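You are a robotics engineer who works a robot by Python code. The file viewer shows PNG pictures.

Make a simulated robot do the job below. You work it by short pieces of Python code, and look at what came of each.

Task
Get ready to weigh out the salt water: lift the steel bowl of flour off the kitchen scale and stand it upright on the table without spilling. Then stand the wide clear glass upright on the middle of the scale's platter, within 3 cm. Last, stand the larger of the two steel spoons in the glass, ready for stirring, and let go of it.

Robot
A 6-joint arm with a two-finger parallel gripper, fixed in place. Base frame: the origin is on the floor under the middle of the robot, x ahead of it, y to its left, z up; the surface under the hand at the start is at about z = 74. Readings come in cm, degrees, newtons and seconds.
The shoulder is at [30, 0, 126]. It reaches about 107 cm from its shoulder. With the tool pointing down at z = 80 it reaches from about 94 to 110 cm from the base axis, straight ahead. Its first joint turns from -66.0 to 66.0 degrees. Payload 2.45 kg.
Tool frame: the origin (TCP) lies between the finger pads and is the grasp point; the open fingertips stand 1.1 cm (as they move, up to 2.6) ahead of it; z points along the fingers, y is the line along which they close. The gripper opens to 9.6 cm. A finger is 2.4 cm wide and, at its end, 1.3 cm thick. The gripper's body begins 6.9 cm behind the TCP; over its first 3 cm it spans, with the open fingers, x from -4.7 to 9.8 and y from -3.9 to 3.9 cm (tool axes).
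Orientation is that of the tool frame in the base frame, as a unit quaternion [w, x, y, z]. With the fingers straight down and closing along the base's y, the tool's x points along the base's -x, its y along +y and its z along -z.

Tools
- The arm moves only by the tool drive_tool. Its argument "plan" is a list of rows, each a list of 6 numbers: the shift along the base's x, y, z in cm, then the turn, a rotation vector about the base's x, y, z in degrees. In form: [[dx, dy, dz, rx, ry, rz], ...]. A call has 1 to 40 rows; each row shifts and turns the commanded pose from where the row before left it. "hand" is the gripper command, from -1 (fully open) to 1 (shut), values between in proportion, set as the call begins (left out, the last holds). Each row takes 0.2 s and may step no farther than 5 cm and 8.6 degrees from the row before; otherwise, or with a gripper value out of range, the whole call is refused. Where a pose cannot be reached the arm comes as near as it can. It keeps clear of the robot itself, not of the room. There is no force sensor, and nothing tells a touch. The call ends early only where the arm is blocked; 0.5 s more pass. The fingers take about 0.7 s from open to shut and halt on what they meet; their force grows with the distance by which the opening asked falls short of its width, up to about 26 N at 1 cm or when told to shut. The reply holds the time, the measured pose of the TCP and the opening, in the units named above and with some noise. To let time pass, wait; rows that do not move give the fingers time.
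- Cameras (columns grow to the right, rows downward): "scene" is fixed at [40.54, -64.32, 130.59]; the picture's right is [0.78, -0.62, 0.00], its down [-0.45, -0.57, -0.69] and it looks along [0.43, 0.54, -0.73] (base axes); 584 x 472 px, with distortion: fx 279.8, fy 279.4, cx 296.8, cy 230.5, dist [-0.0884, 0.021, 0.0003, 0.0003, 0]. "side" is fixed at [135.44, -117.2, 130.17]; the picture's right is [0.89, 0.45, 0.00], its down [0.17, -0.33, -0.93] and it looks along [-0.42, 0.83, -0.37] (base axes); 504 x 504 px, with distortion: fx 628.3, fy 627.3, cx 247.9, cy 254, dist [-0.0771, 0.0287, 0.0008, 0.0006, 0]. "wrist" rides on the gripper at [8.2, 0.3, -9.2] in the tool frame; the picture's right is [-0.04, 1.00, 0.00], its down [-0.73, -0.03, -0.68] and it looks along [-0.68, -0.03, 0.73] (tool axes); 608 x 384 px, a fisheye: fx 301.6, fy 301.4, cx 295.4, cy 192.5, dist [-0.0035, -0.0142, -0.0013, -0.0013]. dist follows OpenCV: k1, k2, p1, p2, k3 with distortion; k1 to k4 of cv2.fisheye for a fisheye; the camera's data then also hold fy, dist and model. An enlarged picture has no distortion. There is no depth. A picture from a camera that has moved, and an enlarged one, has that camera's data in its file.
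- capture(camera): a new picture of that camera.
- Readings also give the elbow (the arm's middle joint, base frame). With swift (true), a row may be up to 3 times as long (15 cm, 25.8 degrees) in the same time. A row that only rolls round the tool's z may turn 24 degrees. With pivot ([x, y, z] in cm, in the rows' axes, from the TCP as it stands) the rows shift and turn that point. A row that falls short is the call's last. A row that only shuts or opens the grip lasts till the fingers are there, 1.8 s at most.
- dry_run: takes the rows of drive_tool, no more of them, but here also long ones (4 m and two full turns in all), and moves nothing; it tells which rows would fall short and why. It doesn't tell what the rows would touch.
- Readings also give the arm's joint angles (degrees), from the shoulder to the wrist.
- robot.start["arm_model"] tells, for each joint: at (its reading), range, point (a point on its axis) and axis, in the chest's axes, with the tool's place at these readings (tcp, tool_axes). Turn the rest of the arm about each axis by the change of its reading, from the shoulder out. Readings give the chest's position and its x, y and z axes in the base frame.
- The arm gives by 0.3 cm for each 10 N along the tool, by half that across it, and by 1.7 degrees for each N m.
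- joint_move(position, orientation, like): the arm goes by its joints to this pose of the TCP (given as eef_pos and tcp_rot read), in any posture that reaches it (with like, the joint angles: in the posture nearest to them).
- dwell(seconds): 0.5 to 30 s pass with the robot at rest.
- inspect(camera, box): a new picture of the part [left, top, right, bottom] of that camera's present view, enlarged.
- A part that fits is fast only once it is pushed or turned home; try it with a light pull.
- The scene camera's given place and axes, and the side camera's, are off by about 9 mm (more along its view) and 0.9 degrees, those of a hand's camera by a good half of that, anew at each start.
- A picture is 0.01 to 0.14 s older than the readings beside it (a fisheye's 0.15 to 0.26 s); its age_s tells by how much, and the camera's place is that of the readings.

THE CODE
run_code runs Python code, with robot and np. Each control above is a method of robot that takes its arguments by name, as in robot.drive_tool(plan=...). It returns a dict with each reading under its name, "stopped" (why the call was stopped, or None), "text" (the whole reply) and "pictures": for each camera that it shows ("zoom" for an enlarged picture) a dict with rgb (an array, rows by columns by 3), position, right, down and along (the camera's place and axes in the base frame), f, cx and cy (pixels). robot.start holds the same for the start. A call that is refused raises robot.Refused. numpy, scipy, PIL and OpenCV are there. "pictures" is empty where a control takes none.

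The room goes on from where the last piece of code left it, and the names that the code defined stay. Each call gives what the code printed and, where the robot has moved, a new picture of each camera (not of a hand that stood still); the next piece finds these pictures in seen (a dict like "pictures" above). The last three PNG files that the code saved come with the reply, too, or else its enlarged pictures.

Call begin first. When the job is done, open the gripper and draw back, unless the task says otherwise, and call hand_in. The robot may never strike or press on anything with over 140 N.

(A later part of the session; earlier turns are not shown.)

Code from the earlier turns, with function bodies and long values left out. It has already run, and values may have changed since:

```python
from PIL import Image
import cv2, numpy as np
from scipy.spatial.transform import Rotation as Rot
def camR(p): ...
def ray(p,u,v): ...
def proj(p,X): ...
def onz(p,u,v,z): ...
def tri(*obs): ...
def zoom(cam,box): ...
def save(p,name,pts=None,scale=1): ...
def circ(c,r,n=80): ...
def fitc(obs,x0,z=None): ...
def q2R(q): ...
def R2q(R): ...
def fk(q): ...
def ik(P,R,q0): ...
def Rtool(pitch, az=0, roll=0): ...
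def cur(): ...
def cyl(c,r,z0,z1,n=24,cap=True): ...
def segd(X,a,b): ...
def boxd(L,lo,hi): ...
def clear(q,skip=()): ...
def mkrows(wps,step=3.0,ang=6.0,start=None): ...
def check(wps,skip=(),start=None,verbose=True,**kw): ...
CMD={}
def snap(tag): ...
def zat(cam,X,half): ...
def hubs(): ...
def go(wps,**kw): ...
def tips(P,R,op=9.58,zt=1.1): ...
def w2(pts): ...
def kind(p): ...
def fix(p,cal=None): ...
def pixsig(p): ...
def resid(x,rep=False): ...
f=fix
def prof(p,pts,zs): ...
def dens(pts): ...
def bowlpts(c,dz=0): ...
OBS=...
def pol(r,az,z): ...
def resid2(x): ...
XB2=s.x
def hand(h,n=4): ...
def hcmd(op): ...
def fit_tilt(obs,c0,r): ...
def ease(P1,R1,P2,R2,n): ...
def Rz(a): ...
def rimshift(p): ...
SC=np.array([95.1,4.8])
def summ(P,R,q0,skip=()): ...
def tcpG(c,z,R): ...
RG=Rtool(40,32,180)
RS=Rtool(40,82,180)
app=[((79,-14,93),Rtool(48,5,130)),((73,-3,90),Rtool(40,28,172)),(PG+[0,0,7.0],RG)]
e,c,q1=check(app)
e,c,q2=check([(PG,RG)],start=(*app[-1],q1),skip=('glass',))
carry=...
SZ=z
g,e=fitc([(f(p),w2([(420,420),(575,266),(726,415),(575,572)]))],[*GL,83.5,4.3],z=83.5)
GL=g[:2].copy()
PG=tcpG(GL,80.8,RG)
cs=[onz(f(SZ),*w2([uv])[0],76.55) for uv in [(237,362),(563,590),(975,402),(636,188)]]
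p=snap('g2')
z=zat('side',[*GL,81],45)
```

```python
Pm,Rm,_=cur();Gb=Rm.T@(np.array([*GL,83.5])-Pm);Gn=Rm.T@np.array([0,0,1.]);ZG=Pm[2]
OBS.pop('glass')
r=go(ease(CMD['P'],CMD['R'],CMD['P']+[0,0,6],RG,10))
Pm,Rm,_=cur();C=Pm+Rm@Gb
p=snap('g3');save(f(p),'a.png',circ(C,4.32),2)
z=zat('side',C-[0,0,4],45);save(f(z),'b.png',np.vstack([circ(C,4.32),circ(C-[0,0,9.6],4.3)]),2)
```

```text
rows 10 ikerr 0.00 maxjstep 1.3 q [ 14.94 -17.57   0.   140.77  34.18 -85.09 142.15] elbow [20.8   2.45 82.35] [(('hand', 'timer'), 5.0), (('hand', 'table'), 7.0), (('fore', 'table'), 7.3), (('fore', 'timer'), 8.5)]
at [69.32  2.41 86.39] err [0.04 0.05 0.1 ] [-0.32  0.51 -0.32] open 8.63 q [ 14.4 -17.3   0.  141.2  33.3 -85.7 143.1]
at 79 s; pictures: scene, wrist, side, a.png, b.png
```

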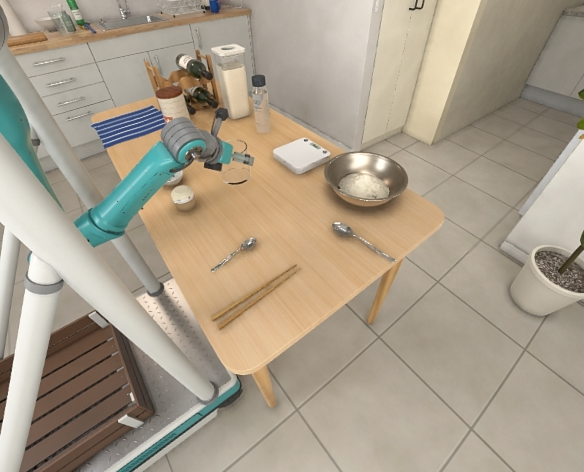

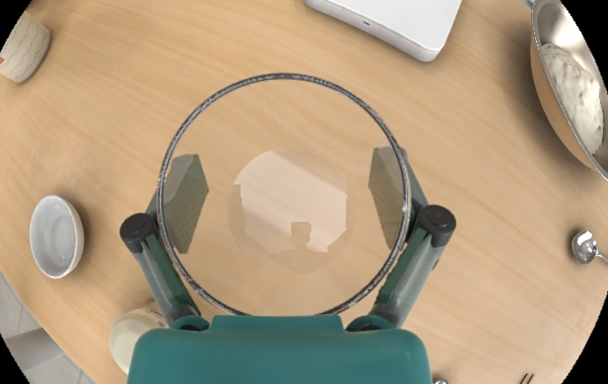

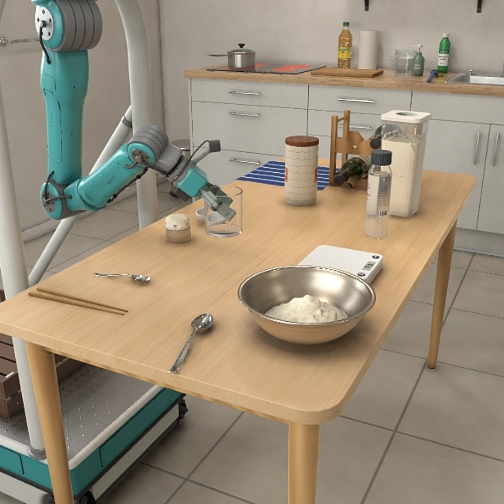

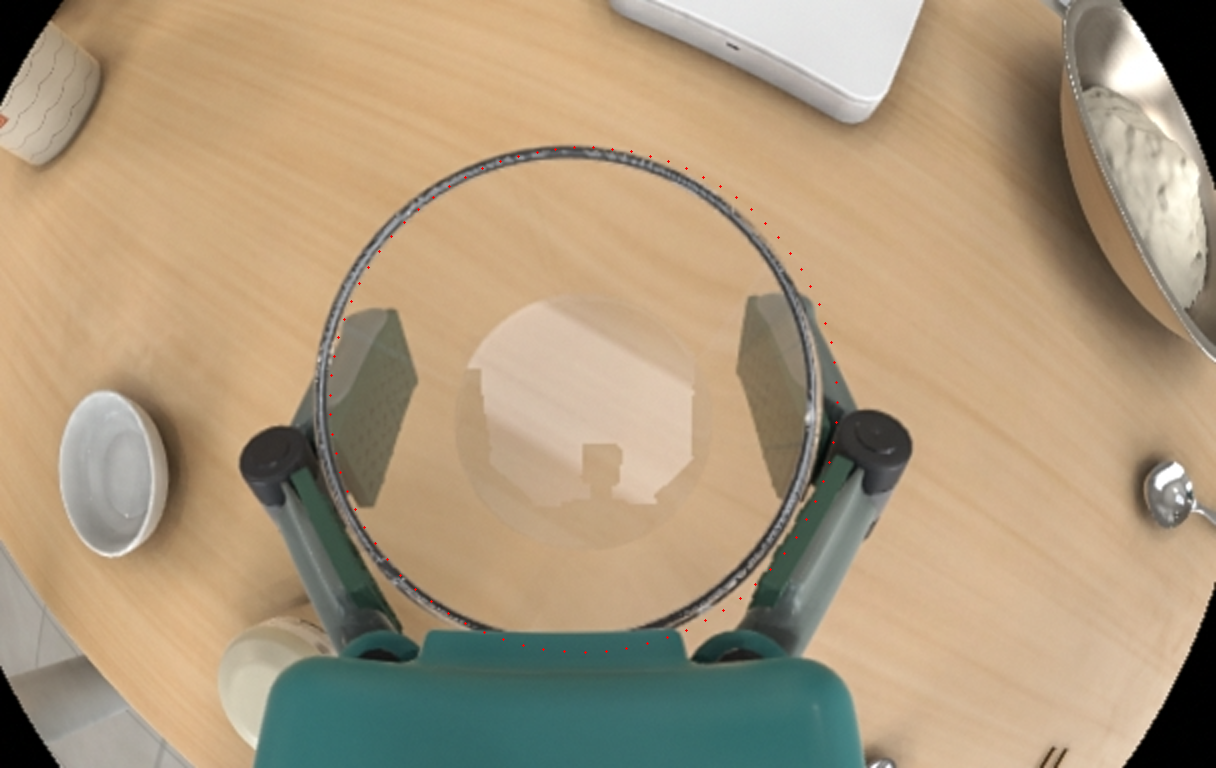

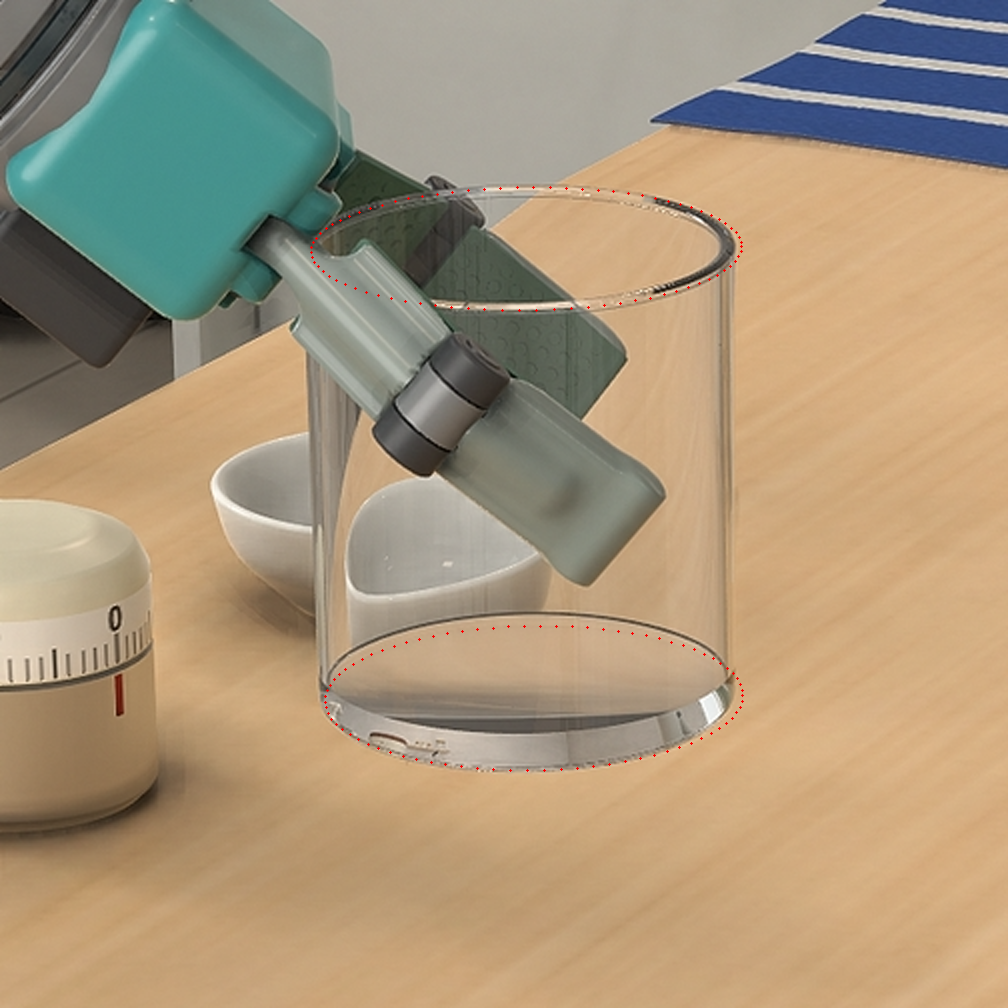

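```python
SC=np.array([95.4,4.9])
def tcpFor(c,z,R):
    o=R@Gb;return np.array([c[0]-o[0],c[1]-o[1],z])
Ra=Rtool(40,58,180);Rb=Rtool(40,74,180)
carry=[(tcpFor((80,-4.5),87,Ra),Ra),(tcpFor((94.5,-2.5),87.5,Rb),Rb),(tcpFor(SC,87,RS),RS)]
r=go(carry,step=1.2,ang=2.5)
r=go([(tcpFor(SC,84.1,RS),RS)],step=0.6,fromcmd=False)
Pm,Rm,_=cur();C=Pm+Rm@Gb;print(C,Rm@Gn)
p=snap('g4');save(f(p),'a.png',circ([*SC,76.55],3),2)
z=zoom('side',[295,200,395,300]);save(f(z),'b.png',np.vstack([circ(C,4.32),circ(C-[0,0,9.6],4.3)]),2)
z=zoom('scene',[255,105,355,195]);save(f(z),'c.png',np.vstack([circ(C,4.32),circ(C-[0,0,9.6],4.3)]),2)
```

```text
rows 31 ikerr 0.00 maxjstep 3.3 q [  10.27   30.32    0.     82.55   52.83 -106.13  106.59] elbow [55.61 -4.64 89.68] [(('elbow', 'table'), 2.3), (('fore', 'table'), 3.4), (('elbow', 'timer'), 3.4), (('hand', 'bowl'), 6.6)]
at [95.26  5.45 86.86] err [-0.07  0.04 -0.14] [-0.33  0.45 -0.21] open 8.63 q [  10.1   30.1    0.    83.4   52.5 -106.4  107.4]
rows 5 ikerr 0.00 maxjstep 1.3 q [  10.27   29.29    0.     79.94   52.05 -103.91  103.6 ] elbow [54.96 -4.52 89.22] [(('elbow', 'timer'), 3.6), (('hand', 'bowl'), 6.5), (('fore', 'timer'), 6.8), (('hand', 'scale'), 7.9)]
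at [95.37  5.42 84.35] err [0.04 0.01 0.25] [-0.08 -0.22 -0.16] open 8.63 q [  10.2   29.     0.    81.    52.  -104.   104.1]
[95.43  4.91 87.58] [-0.01 -0.01  1.  ]
at 88 s; pictures: scene, wrist, side, a.png, b.png, c.png
```

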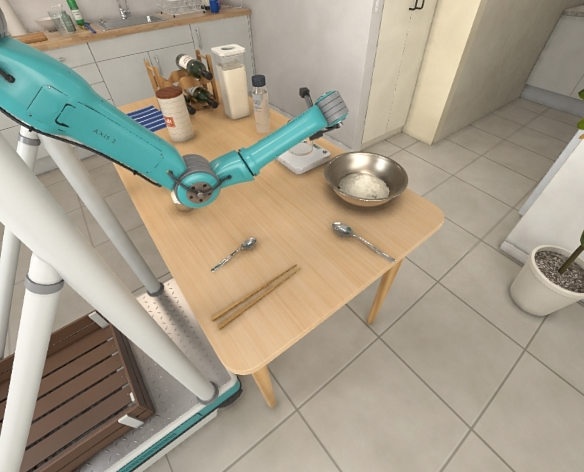

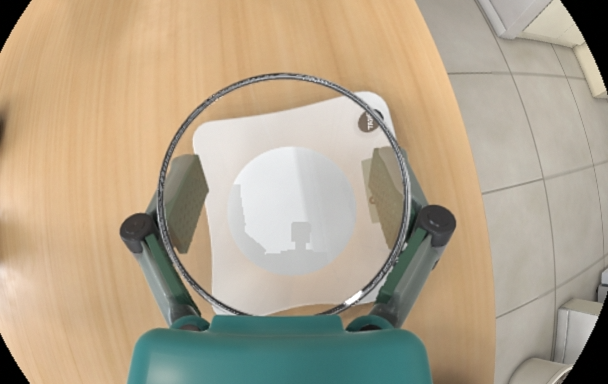

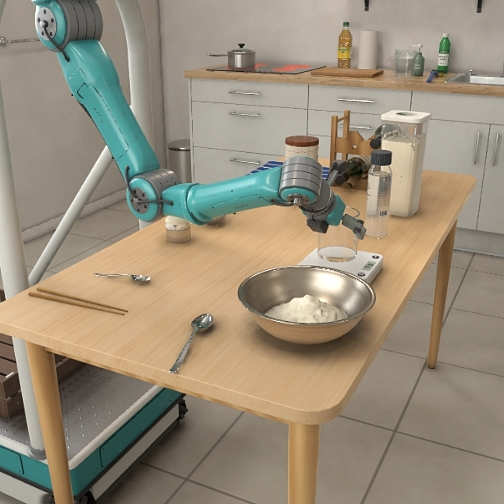

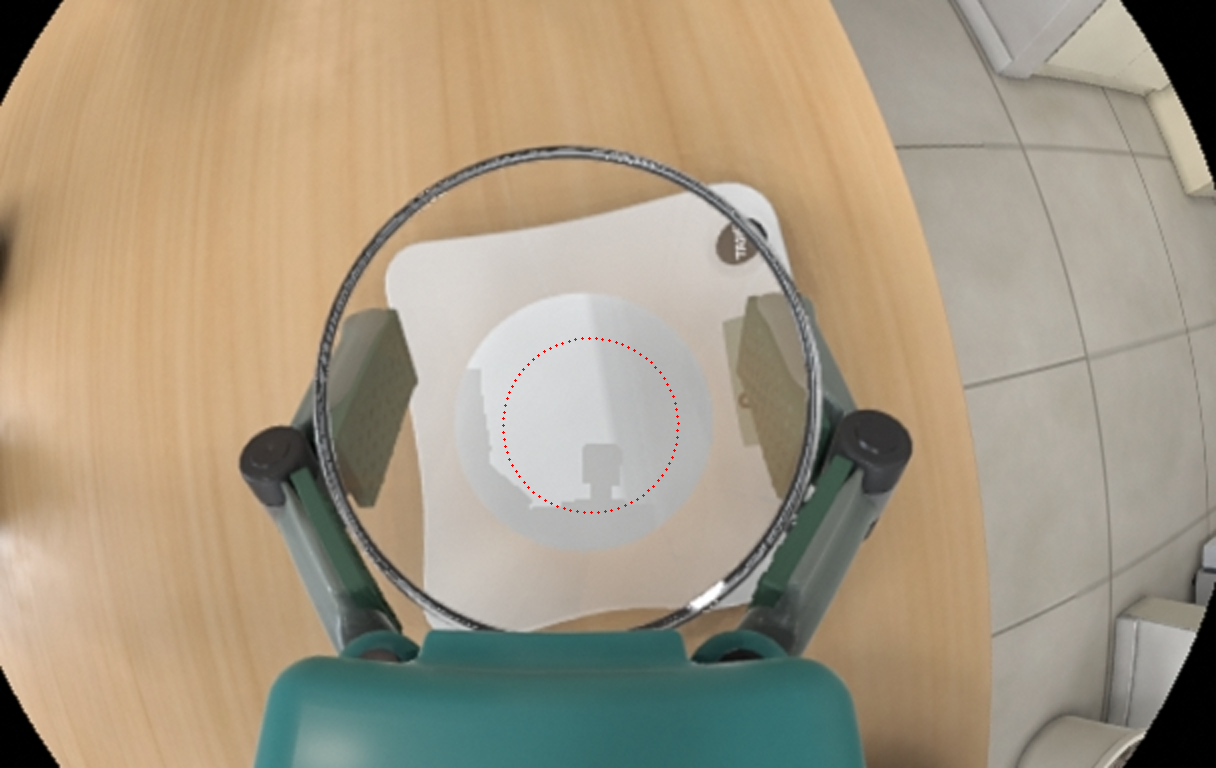

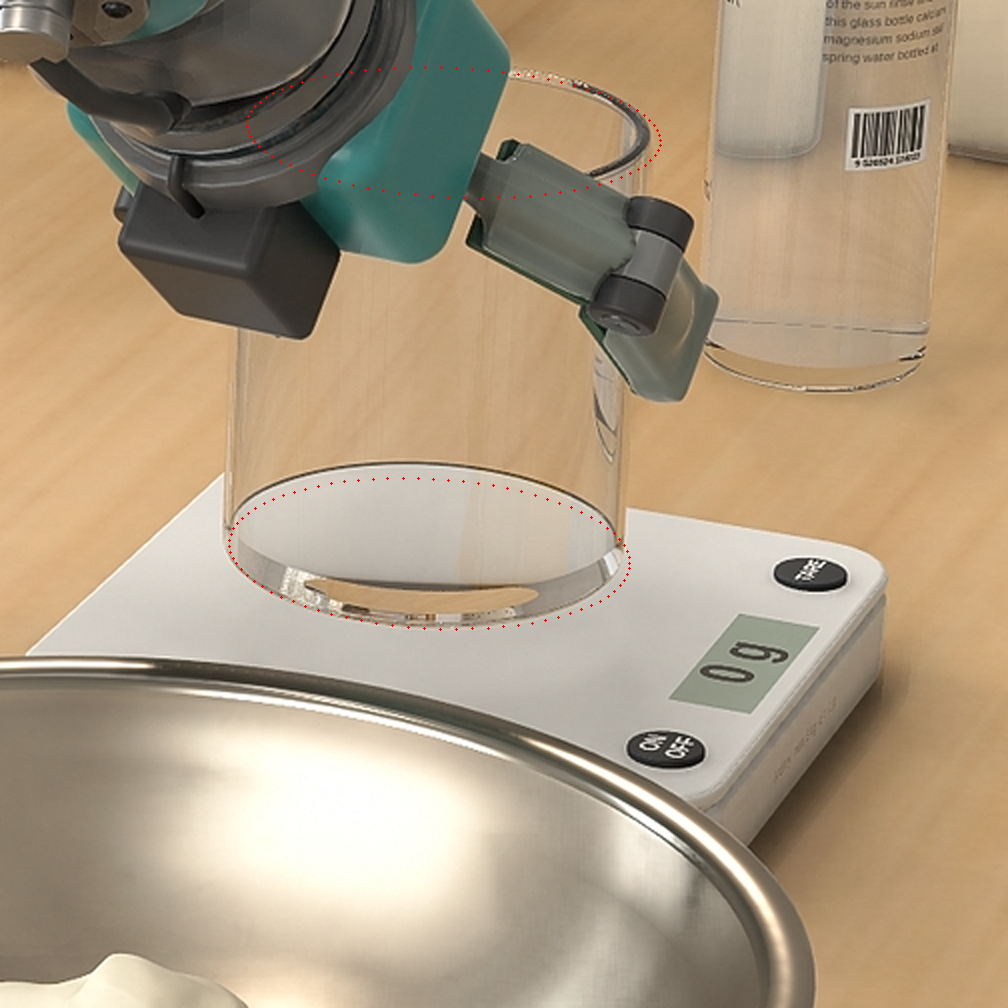

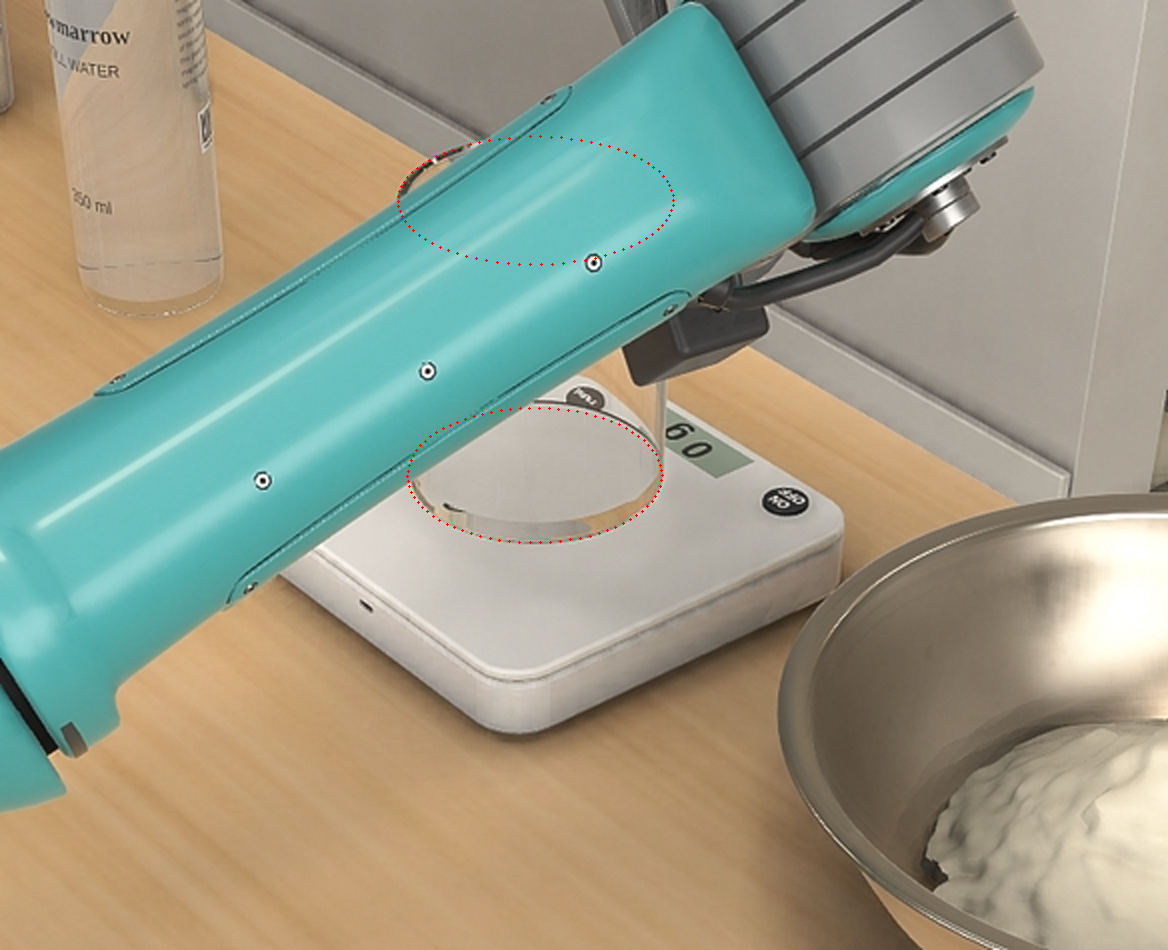

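```python
def disp():
    z=zoom('side',[345,245,390,290]);return cv2.cvtColor(z['rgb'],cv2.COLOR_RGB2GRAY).astype(np.float32),z
d0,z0=disp()
uv=proj(f(z0),[[102.3,5.1,76.6]])[0].astype(int);sl=(slice(uv[1]-40,uv[1]+40),slice(uv[0]-45,uv[0]+45))
n=Rm@Gn;ax=np.cross(n,[0,0,1]);RS2=Rot.from_rotvec(ax).as_matrix()@CMD['R']
ims=[]
for dz in (1.0,.2,.15,.15,.15,.15):
    r=go([(CMD['P']+[0,0,-dz],RS2)],step=0.25);robot.dwell(seconds=0.6)
    d,z=disp();cc=np.corrcoef(d[sl].ravel(),d0[sl].ravel())[0,1];print('corr',cc);ims.append(z['rgb'])
    if cc<0.9: break
Image.fromarray(np.hstack(ims[-3:])).save('a.png')
```

```text
rows 4 ikerr 0.00 maxjstep 1.3 q [  10.14   29.1     0.     79.     51.3  -103.39  102.82] elbow [54.85 -4.45 89.14] [(('elbow', 'timer'), 3.5), (('hand', 'bowl'), 5.9), (('fore', 'timer'), 6.7), (('hand', 'scale'), 7.0)]
at [95.39  5.39 83.18] err [ 0.06 -0.02  0.08] [-0.01 -0.08 -0.06] open 8.63 q [  10.1   28.9    0.    79.9   51.4 -103.4  103.3]
corr 0.9987186906266626
rows 1 ikerr 0.00 maxjstep 1.1 q [  10.14   29.05    0.     78.8    51.26 -103.23  102.61] elbow [54.82 -4.44 89.11] [(('elbow', 'timer'), 3.4), (('hand', 'bowl'), 5.7), (('fore', 'timer'), 6.7), (('hand', 'scale'), 6.8)]
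at [95.25  5.55 83.15] err [-0.08  0.14  0.25] [-0.01 -0.08 -0.06] open 8.63 q [  10.1   28.8    0.    79.9   51.3 -103.3  103.2]
corr 0.9985477258402468
rows 1 ikerr 0.00 maxjstep 1.2 q [  10.14   29.      0.     78.65   51.22 -103.1   102.46] elbow [54.79 -4.44 89.09] [(('elbow', 'timer'), 3.4), (('hand', 'bowl'), 5.6), (('hand', 'scale'), 6.6), (('fore', 'timer'), 6.7)]
at [95.43  5.41 82.91] err [ 0.1  -0.    0.16] [-0.05 -0.11  0.02] open 8.63 q [  10.1   28.8    0.    79.6   51.3 -103.2  102.9]
corr 0.4888141081284819
at 92 s; pictures: scene, wrist, side, a.png
```

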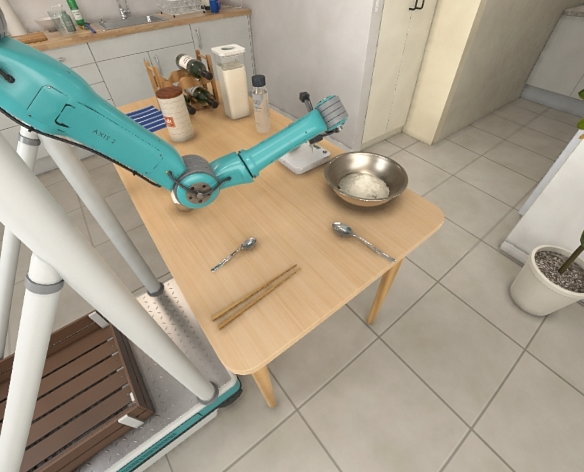

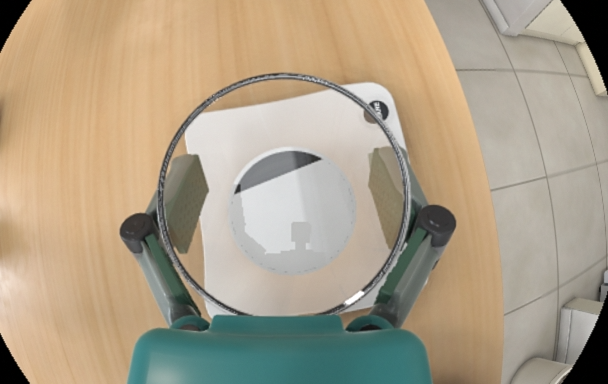

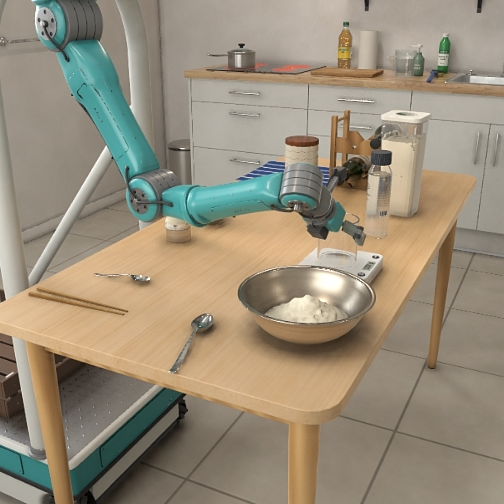

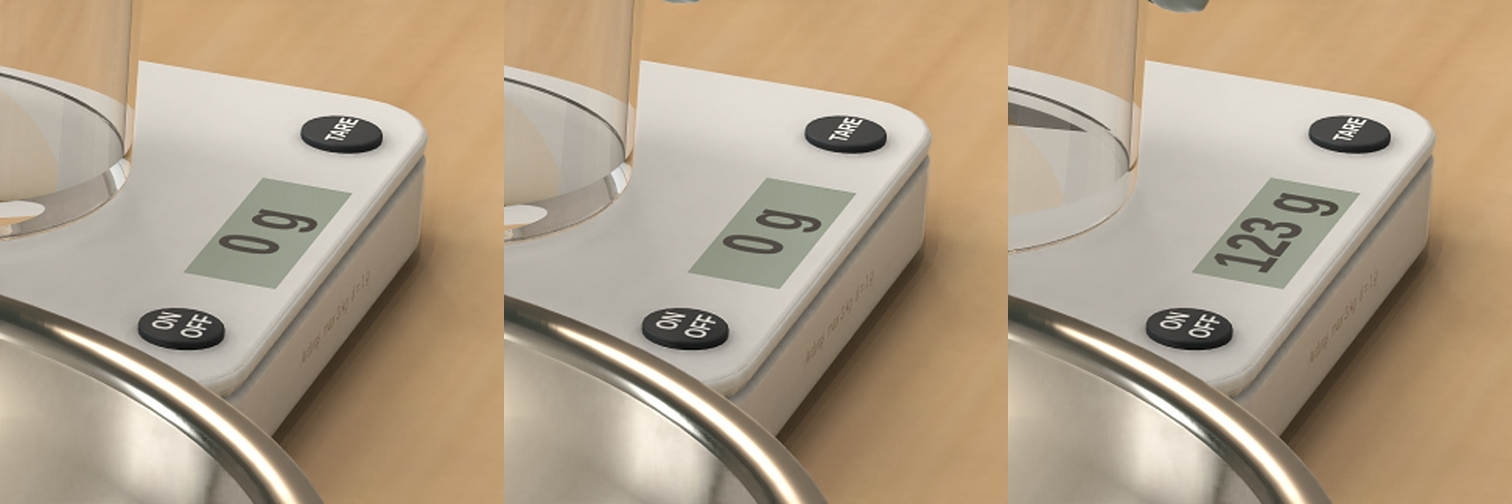

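```python
hand(hcmd(8.4),3);hand(hcmd(9.0),3);hand(-1,4)
r=go([(CMD['P']+[0,0,7.5],CMD['R'])],step=0.8)
p=snap('g5');pg5=p;save(f(p),'a.png',circ([*SC,86.15],4.32),2)
z=zoom('side',[295,200,395,300]);save(f(z),'b.png',np.vstack([circ([*SC,86.15],4.32),circ([*SC,76.55],4.3)]),2)
z=zoom('scene',[322,205,402,275]);SP1=z;save(f(z),'c.png',None,2)
```

```text
hand -0.7500000000000002 open 8.63 at [95.23, 5.46, 82.99] None
hand -0.875 open 8.98 at [95.39, 5.56, 82.76] None
hand -1 open 9.57 at [95.3, 5.49, 82.91] None
rows 10 ikerr 0.00 maxjstep 0.8 q [  10.14   31.88    0.     85.11   53.34 -108.82  110.13] elbow [56.58 -4.76 90.4 ] [(('elbow', 'timer'), 3.5), (('hand', 'bowl'), 6.2), (('fore', 'timer'), 6.8), (('hand', 'scale'), 7.4)]
at [95.38  5.55 90.33] err [0.05 0.14 0.08] [-0.12 -0.03  0.05] open 9.57 q [  10.1   31.8    0.    85.7   53.5 -109.1  110.4]
at 98 s; pictures: scene, wrist, side, a.png, b.png, c.png
```

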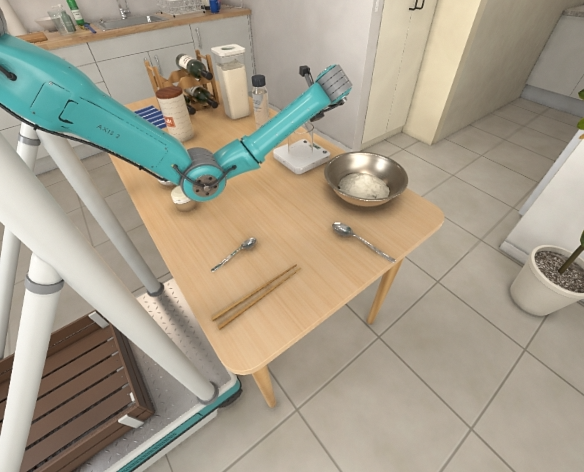

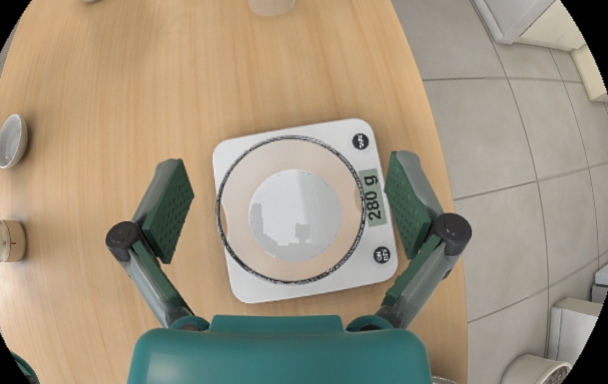

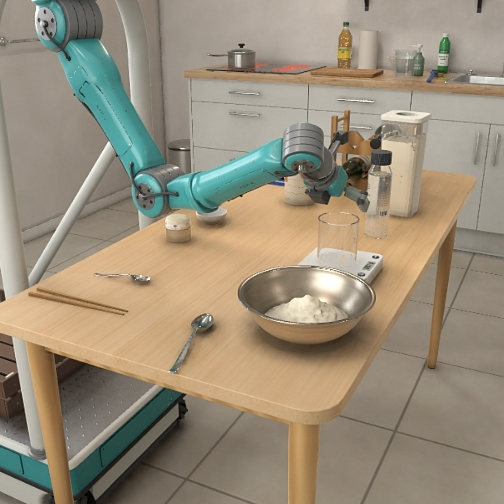

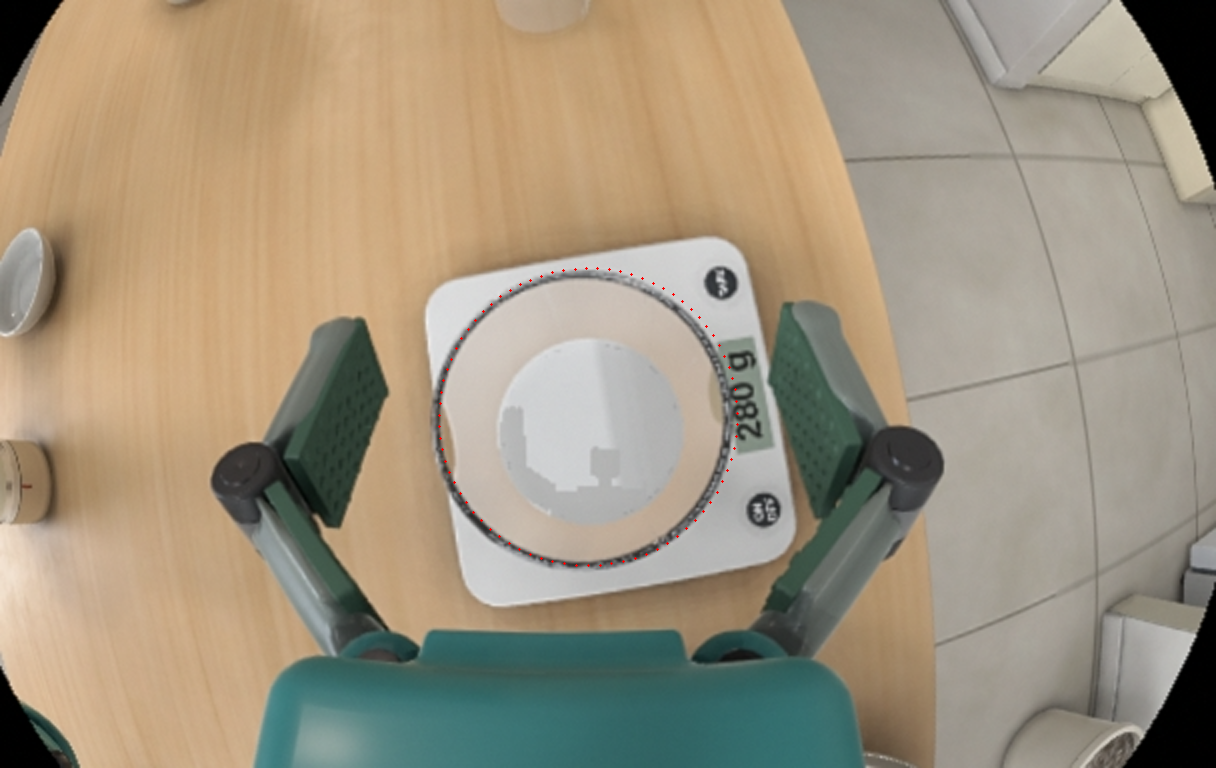

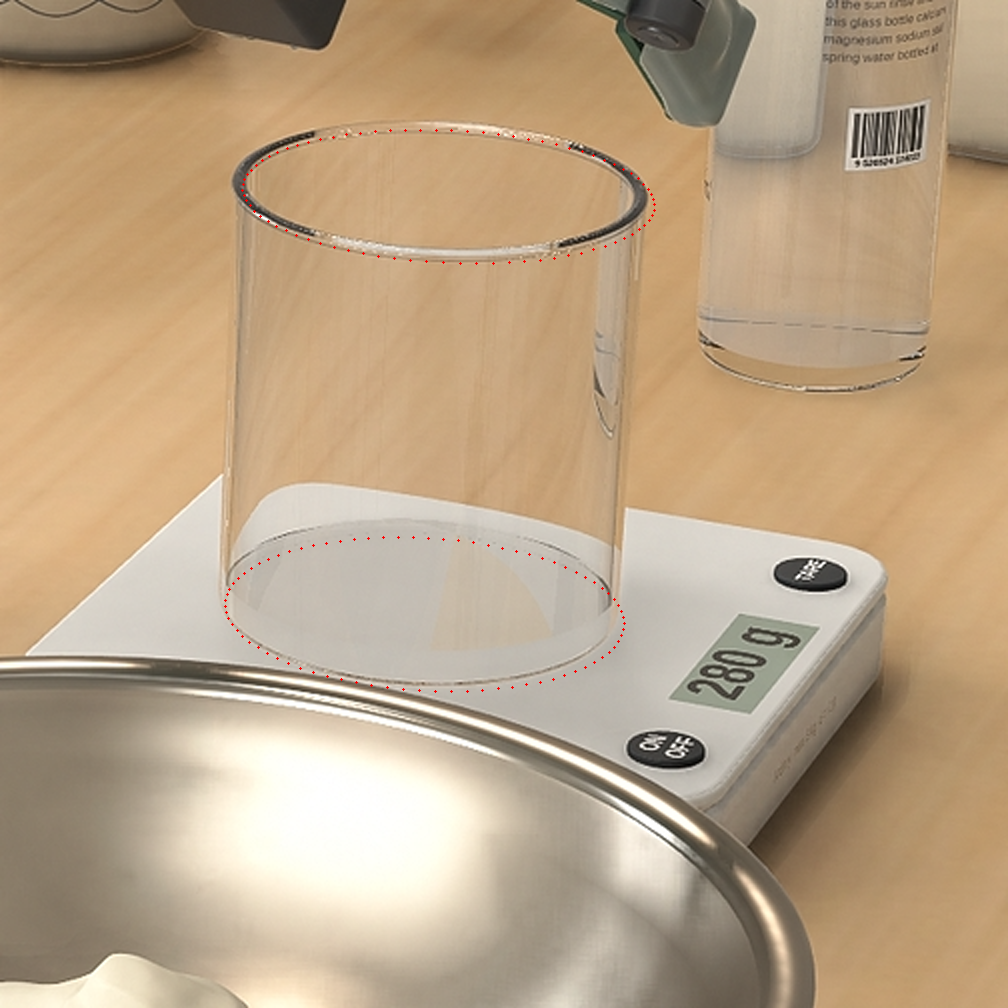

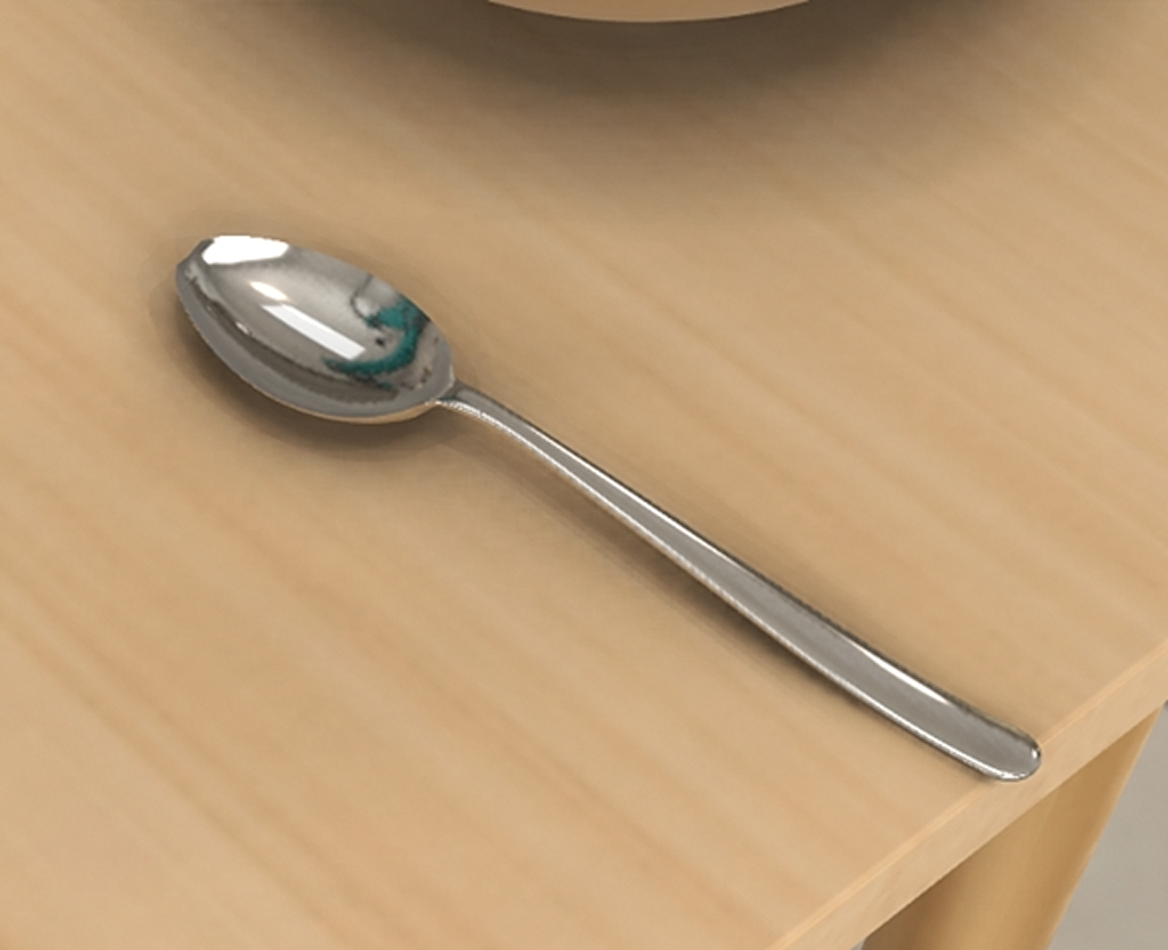

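```python
g,e=fitc([(f(pg5),w2([(432,420),(585,270),(734,418),(585,569)]))],[*SC,86.2,4.3],z=86.2);print('glass',g,e)
cs=[onz(f(pg5),*w2([uv])[0],76.6) for uv in [(431,292),(730,241),(790,552),(480,601)]];print('platter',np.mean(cs,0))
GS=g[:2].copy()
OBS['glass']=cyl(GS,4.4,76.6,86.3)
T=XB2[28+3:31+3];E=XB2[28:31];print(T,E)
hdir=(E-T)*[1,1,0];hdir/=np.linalg.norm(hdir);lat=np.cross([0,0,1],hdir)
def onplane(p,u,v,o0,n):
    o,d=ray(p,u,v);return o+d*((o0-o)@n)/(d@n)
for uv in [(187,256),(448,392),(500,417),(600,484),(700,560),(800,633),(900,702),(960,736),(1028,770)]:
    X=onplane(f(SP1),*w2([uv])[0],T,lat);print(uv,X,'s %.1f'%((X-T)@hdir))
def Rdown(xh):
    x=np.array([np.cos(np.radians(xh)),np.sin(np.radians(xh)),0]);z=np.array([0,0,-1.]);return np.stack([x,np.cross(z,x),z],1)
xh=np.degrees(np.arctan2(hdir[1],hdir[0]));RD=Rdown(xh);Hs=T+hdir*13.5
Pa=np.array([Hs[0],Hs[1],83.0]);qa,e=ik(Pa,RD,[37,45,0,70,0,-110,-139]);print(qa,e)
def jpath(qs,n=10):
    out=[]
    for a,b in zip(qs[:-1],qs[1:]):
        m=max(2,int(np.abs(np.array(b)-a).max()/5.5)+1)
        for i in range(1,m+1):
            P,R,_=fk(np.array(a)+(np.array(b)-a)*i/m);out.append((P,R))
    return out
qc=cur()[2]
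qm1=np.array([20,40,0,86,30,-105,70.]);qm2=np.array([35,45,0,82,0,-108,-100.])
for q in (qm1,qm2): print(fk(q)[0])
wps=jpath([qc,qm1,qm2,qa]);wps[-1]=(Pa,RD)
print(np.array([w[0] for w in wps])[::4]);check(wps,ang=8)
```

```text
glass [95.24  4.83 86.2   4.35] [ 0.02 -0.02  0.02 -0.02  0.  ]
platter [96.05  5.18 76.6 ]
[ 81.4  -27.09  75.22] [ 85.34 -45.42  74.11]
(187, 256) [ 81.39 -27.05  75.11] s -0.0
(448, 392) [ 82.69 -33.07  75.32] s 6.1
(500, 417) [ 82.93 -34.2   75.41] s 7.3
(600, 484) [ 83.41 -36.42  75.11] s 9.5
(700, 560) [ 83.88 -38.64  74.59] s 11.8
(800, 633) [ 84.35 -40.81  74.15] s 14.0
(900, 702) [ 84.8  -42.91  73.81] s 16.2
(960, 736) [ 85.06 -44.11  73.8 ] s 17.4
(1028, 770) [ 85.34 -45.41  73.9 ] s 18.7
[  36.61   36.44    0.     77.64    0.   -113.5  -138.73] 0.2758191602408863
[101.67 -14.69  96.09]
[ 91.93 -43.36  96.99]
[[ 96.33   3.25  91.02]
 [100.07  -6.59  93.53]
 [101.58 -15.65  96.04]
 [101.07 -19.49  95.9 ]
 [100.31 -23.33  95.85]
 [ 99.31 -27.13  95.87]
 [ 98.07 -30.89  95.98]
 [ 96.6  -34.57  96.16]
 [ 94.9  -38.17  96.43]
 [ 92.97 -41.66  96.78]
 [ 90.24 -42.81  93.26]
 [ 86.43 -41.31  86.19]]
rows 47 ikerr 0.28 maxjstep 5.5 q [  36.61   36.44    0.     77.64    0.   -113.5  -138.73] elbow [ 53.88 -17.75  92.67] [(('elbow', 'timer'), 5.8), (('hand', 'glass'), 7.9), (('fore', 'timer'), 8.9), (('hand', 'bowl'), 9.7)]
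at 98 s; pictures: none, as the robot has not moved
```

```python
Pa=np.array([Hs[0],Hs[1],81.5]);qa,e=ik(Pa,RD,qa);print(qa,e)
wps=jpath([qc,qm1,qm2,qa]);wps[-1]=(Pa,RD)
r=go(wps,ang=8,hand=hcmd(3.6),fromcmd=False)
p=snap('sp1');line=np.array([T+hdir*s*1.0+[0,0,np.interp(s,[0,7,9.5,11.8,14,16,19],[0,.35,.1,-.4,-.8,-1,-1])] for s in range(0,19)])
save(f(p),'a.png',line,2)
z=zat('side',Hs+[0,0,3],50);save(f(z),'b.png',line,2);SP2=z
z=zoom('wrist',[200,40,380,300]);save(f(z),'c.png',line,2);SP3=z
```

```text
[  36.61   36.01    0.     76.35    0.   -112.36 -138.73] 8.332756697492134e-14
rows 47 ikerr 0.00 maxjstep 5.5 q [  36.61   36.01    0.     76.35    0.   -112.36 -138.73] elbow [ 53.68 -17.6   92.44] [(('elbow', 'timer'), 5.8), (('hand', 'glass'), 7.9), (('hand', 'bowl'), 8.5), (('fore', 'timer'), 8.9)]
at [ 84.43 -40.29  81.66] err [0.19 0.   0.16] [-0.23 -0.11  0.38] open 3.59 q [  36.7   36.     0.    76.8   -0.1 -112.6 -139.2]
at 109 s; pictures: scene, wrist, side, a.png, b.png, c.png
```

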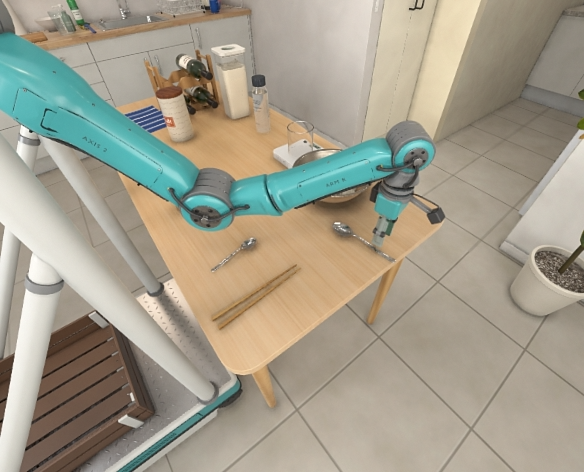

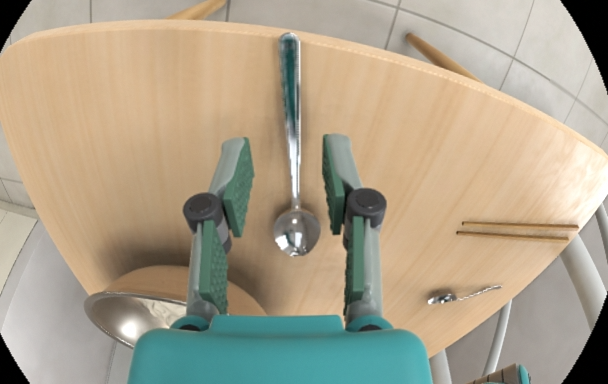

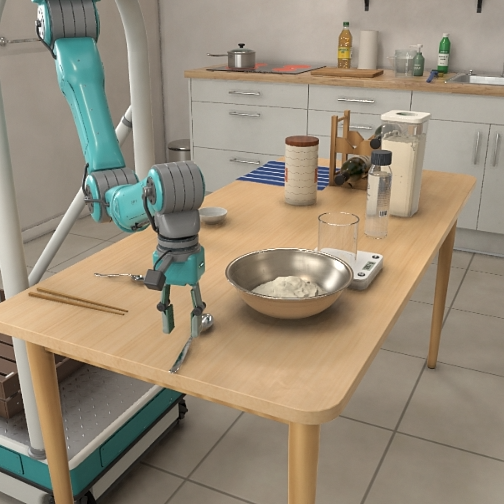

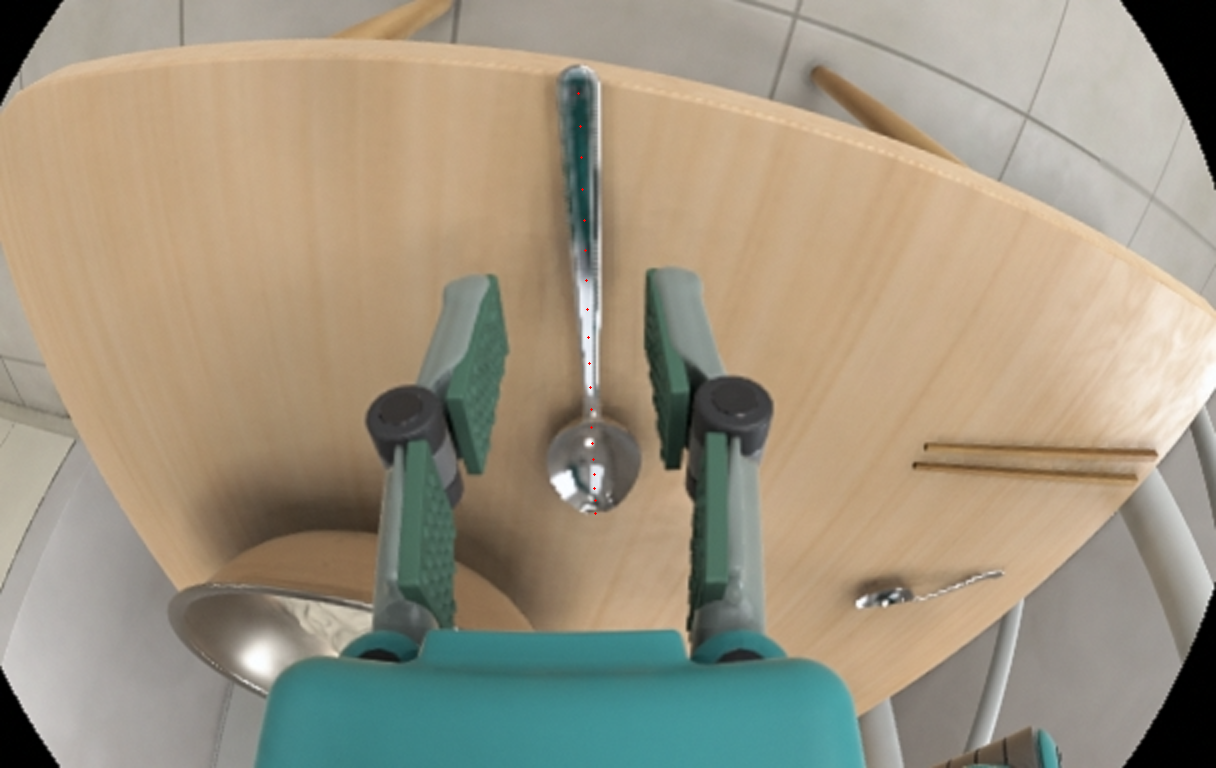

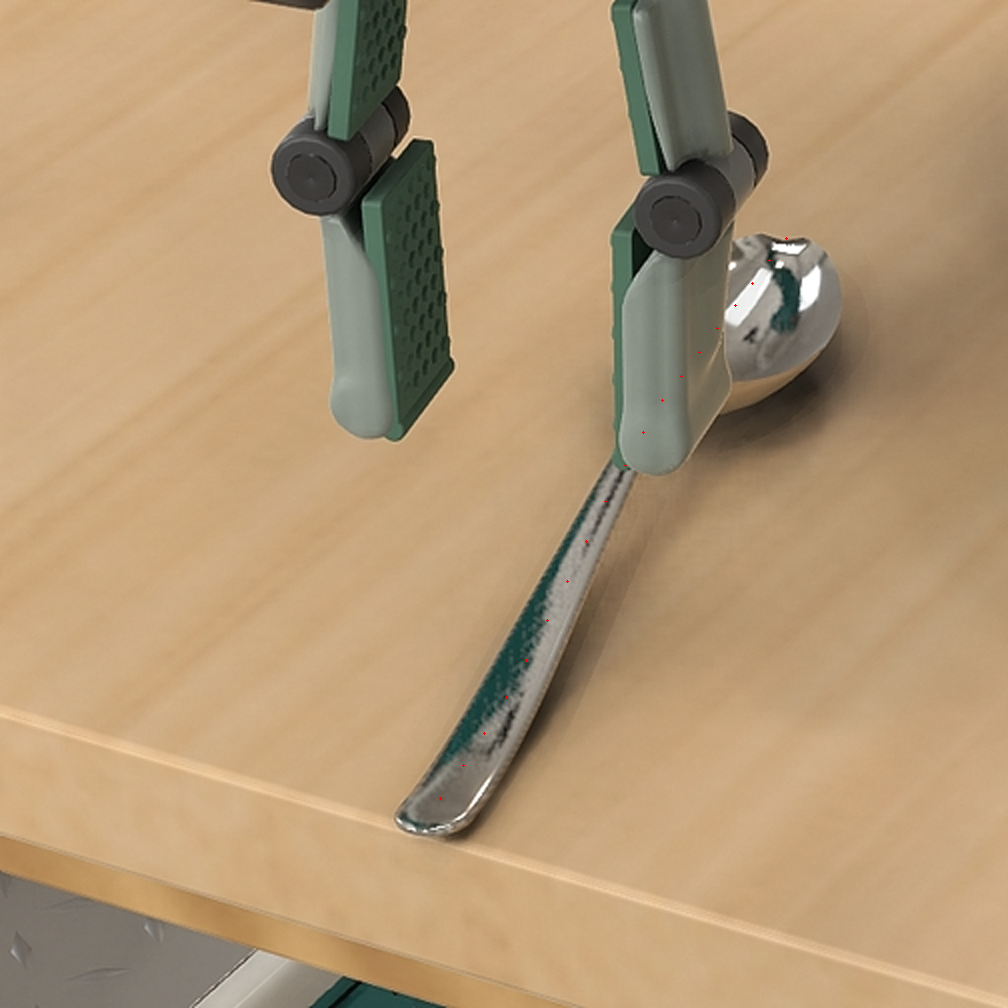

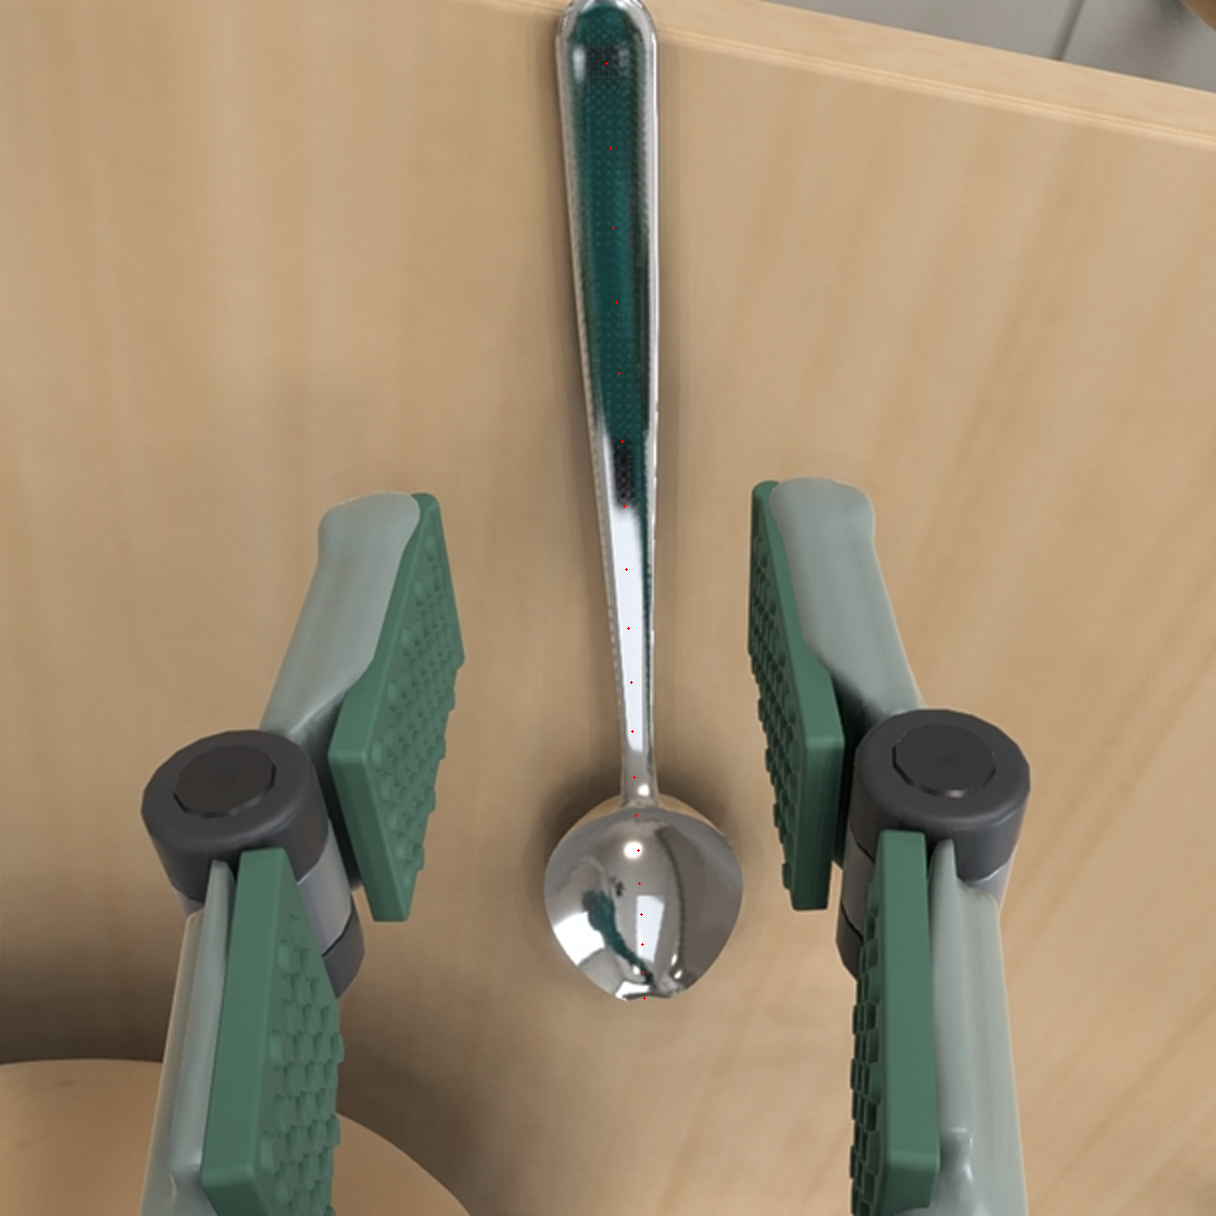

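```python
Hs=T+hdir*13.0
r=go([((Hs[0],Hs[1],78.0),RD)],step=0.8,hand=hcmd(2.4),fromcmd=False)
r=go([((Hs[0],Hs[1],76.9),RD)],step=0.3,fromcmd=False)
p=snap('sp2');Pm,Rm,_=cur();print(Pm)
tp=tips(Pm,Rm,2.4,2.55);tb=tp.copy();tb[:,2]=73.93
z=zat('side',Hs,42);save(f(z),'b.png',np.vstack([tp,tb]),2)
z=zat('scene',Hs,30);save(f(z),'a.png',np.vstack([tp,tb]),2)
z=zoom('wrist',[220,50,360,250]);save(f(z),'c.png',np.vstack([tp,tb]),2)
```

```text
rows 5 ikerr 0.00 maxjstep 1.1 q [  36.33   34.25    0.     74.22    0.   -108.48 -138.45] elbow [ 52.92 -16.86  91.55] [(('hand', 'bowl'), 5.7), (('hand', 'table'), 10.9), (('elbow', 'table'), 11.7), (('fore', 'table'), 11.7)]
at [ 83.91 -39.94  77.97] err [-0.22 -0.13 -0.03] [-0.02  0.16 -0.19] open 2.37 q [  36.5   33.9    0.    75.    -0.1 -108.9 -138.4]
rows 4 ikerr 0.00 maxjstep 1.0 q [  36.33   33.92    0.     73.17    0.   -107.09 -138.45] elbow [ 52.76 -16.74  91.39] [(('hand', 'bowl'), 5.2), (('hand', 'table'), 9.8), (('fore', 'table'), 11.2), (('elbow', 'table'), 11.5)]
at [ 84.18 -39.73  76.72] err [ 0.05  0.08 -0.18] [-0.03  0.32 -0.19] open 2.37 q [  36.3   33.7    0.    73.6   -0.1 -107.4 -138.2]
[ 84.18 -39.73  76.72]
at 112 s; pictures: scene, wrist, side, b.png, a.png, c.png
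```

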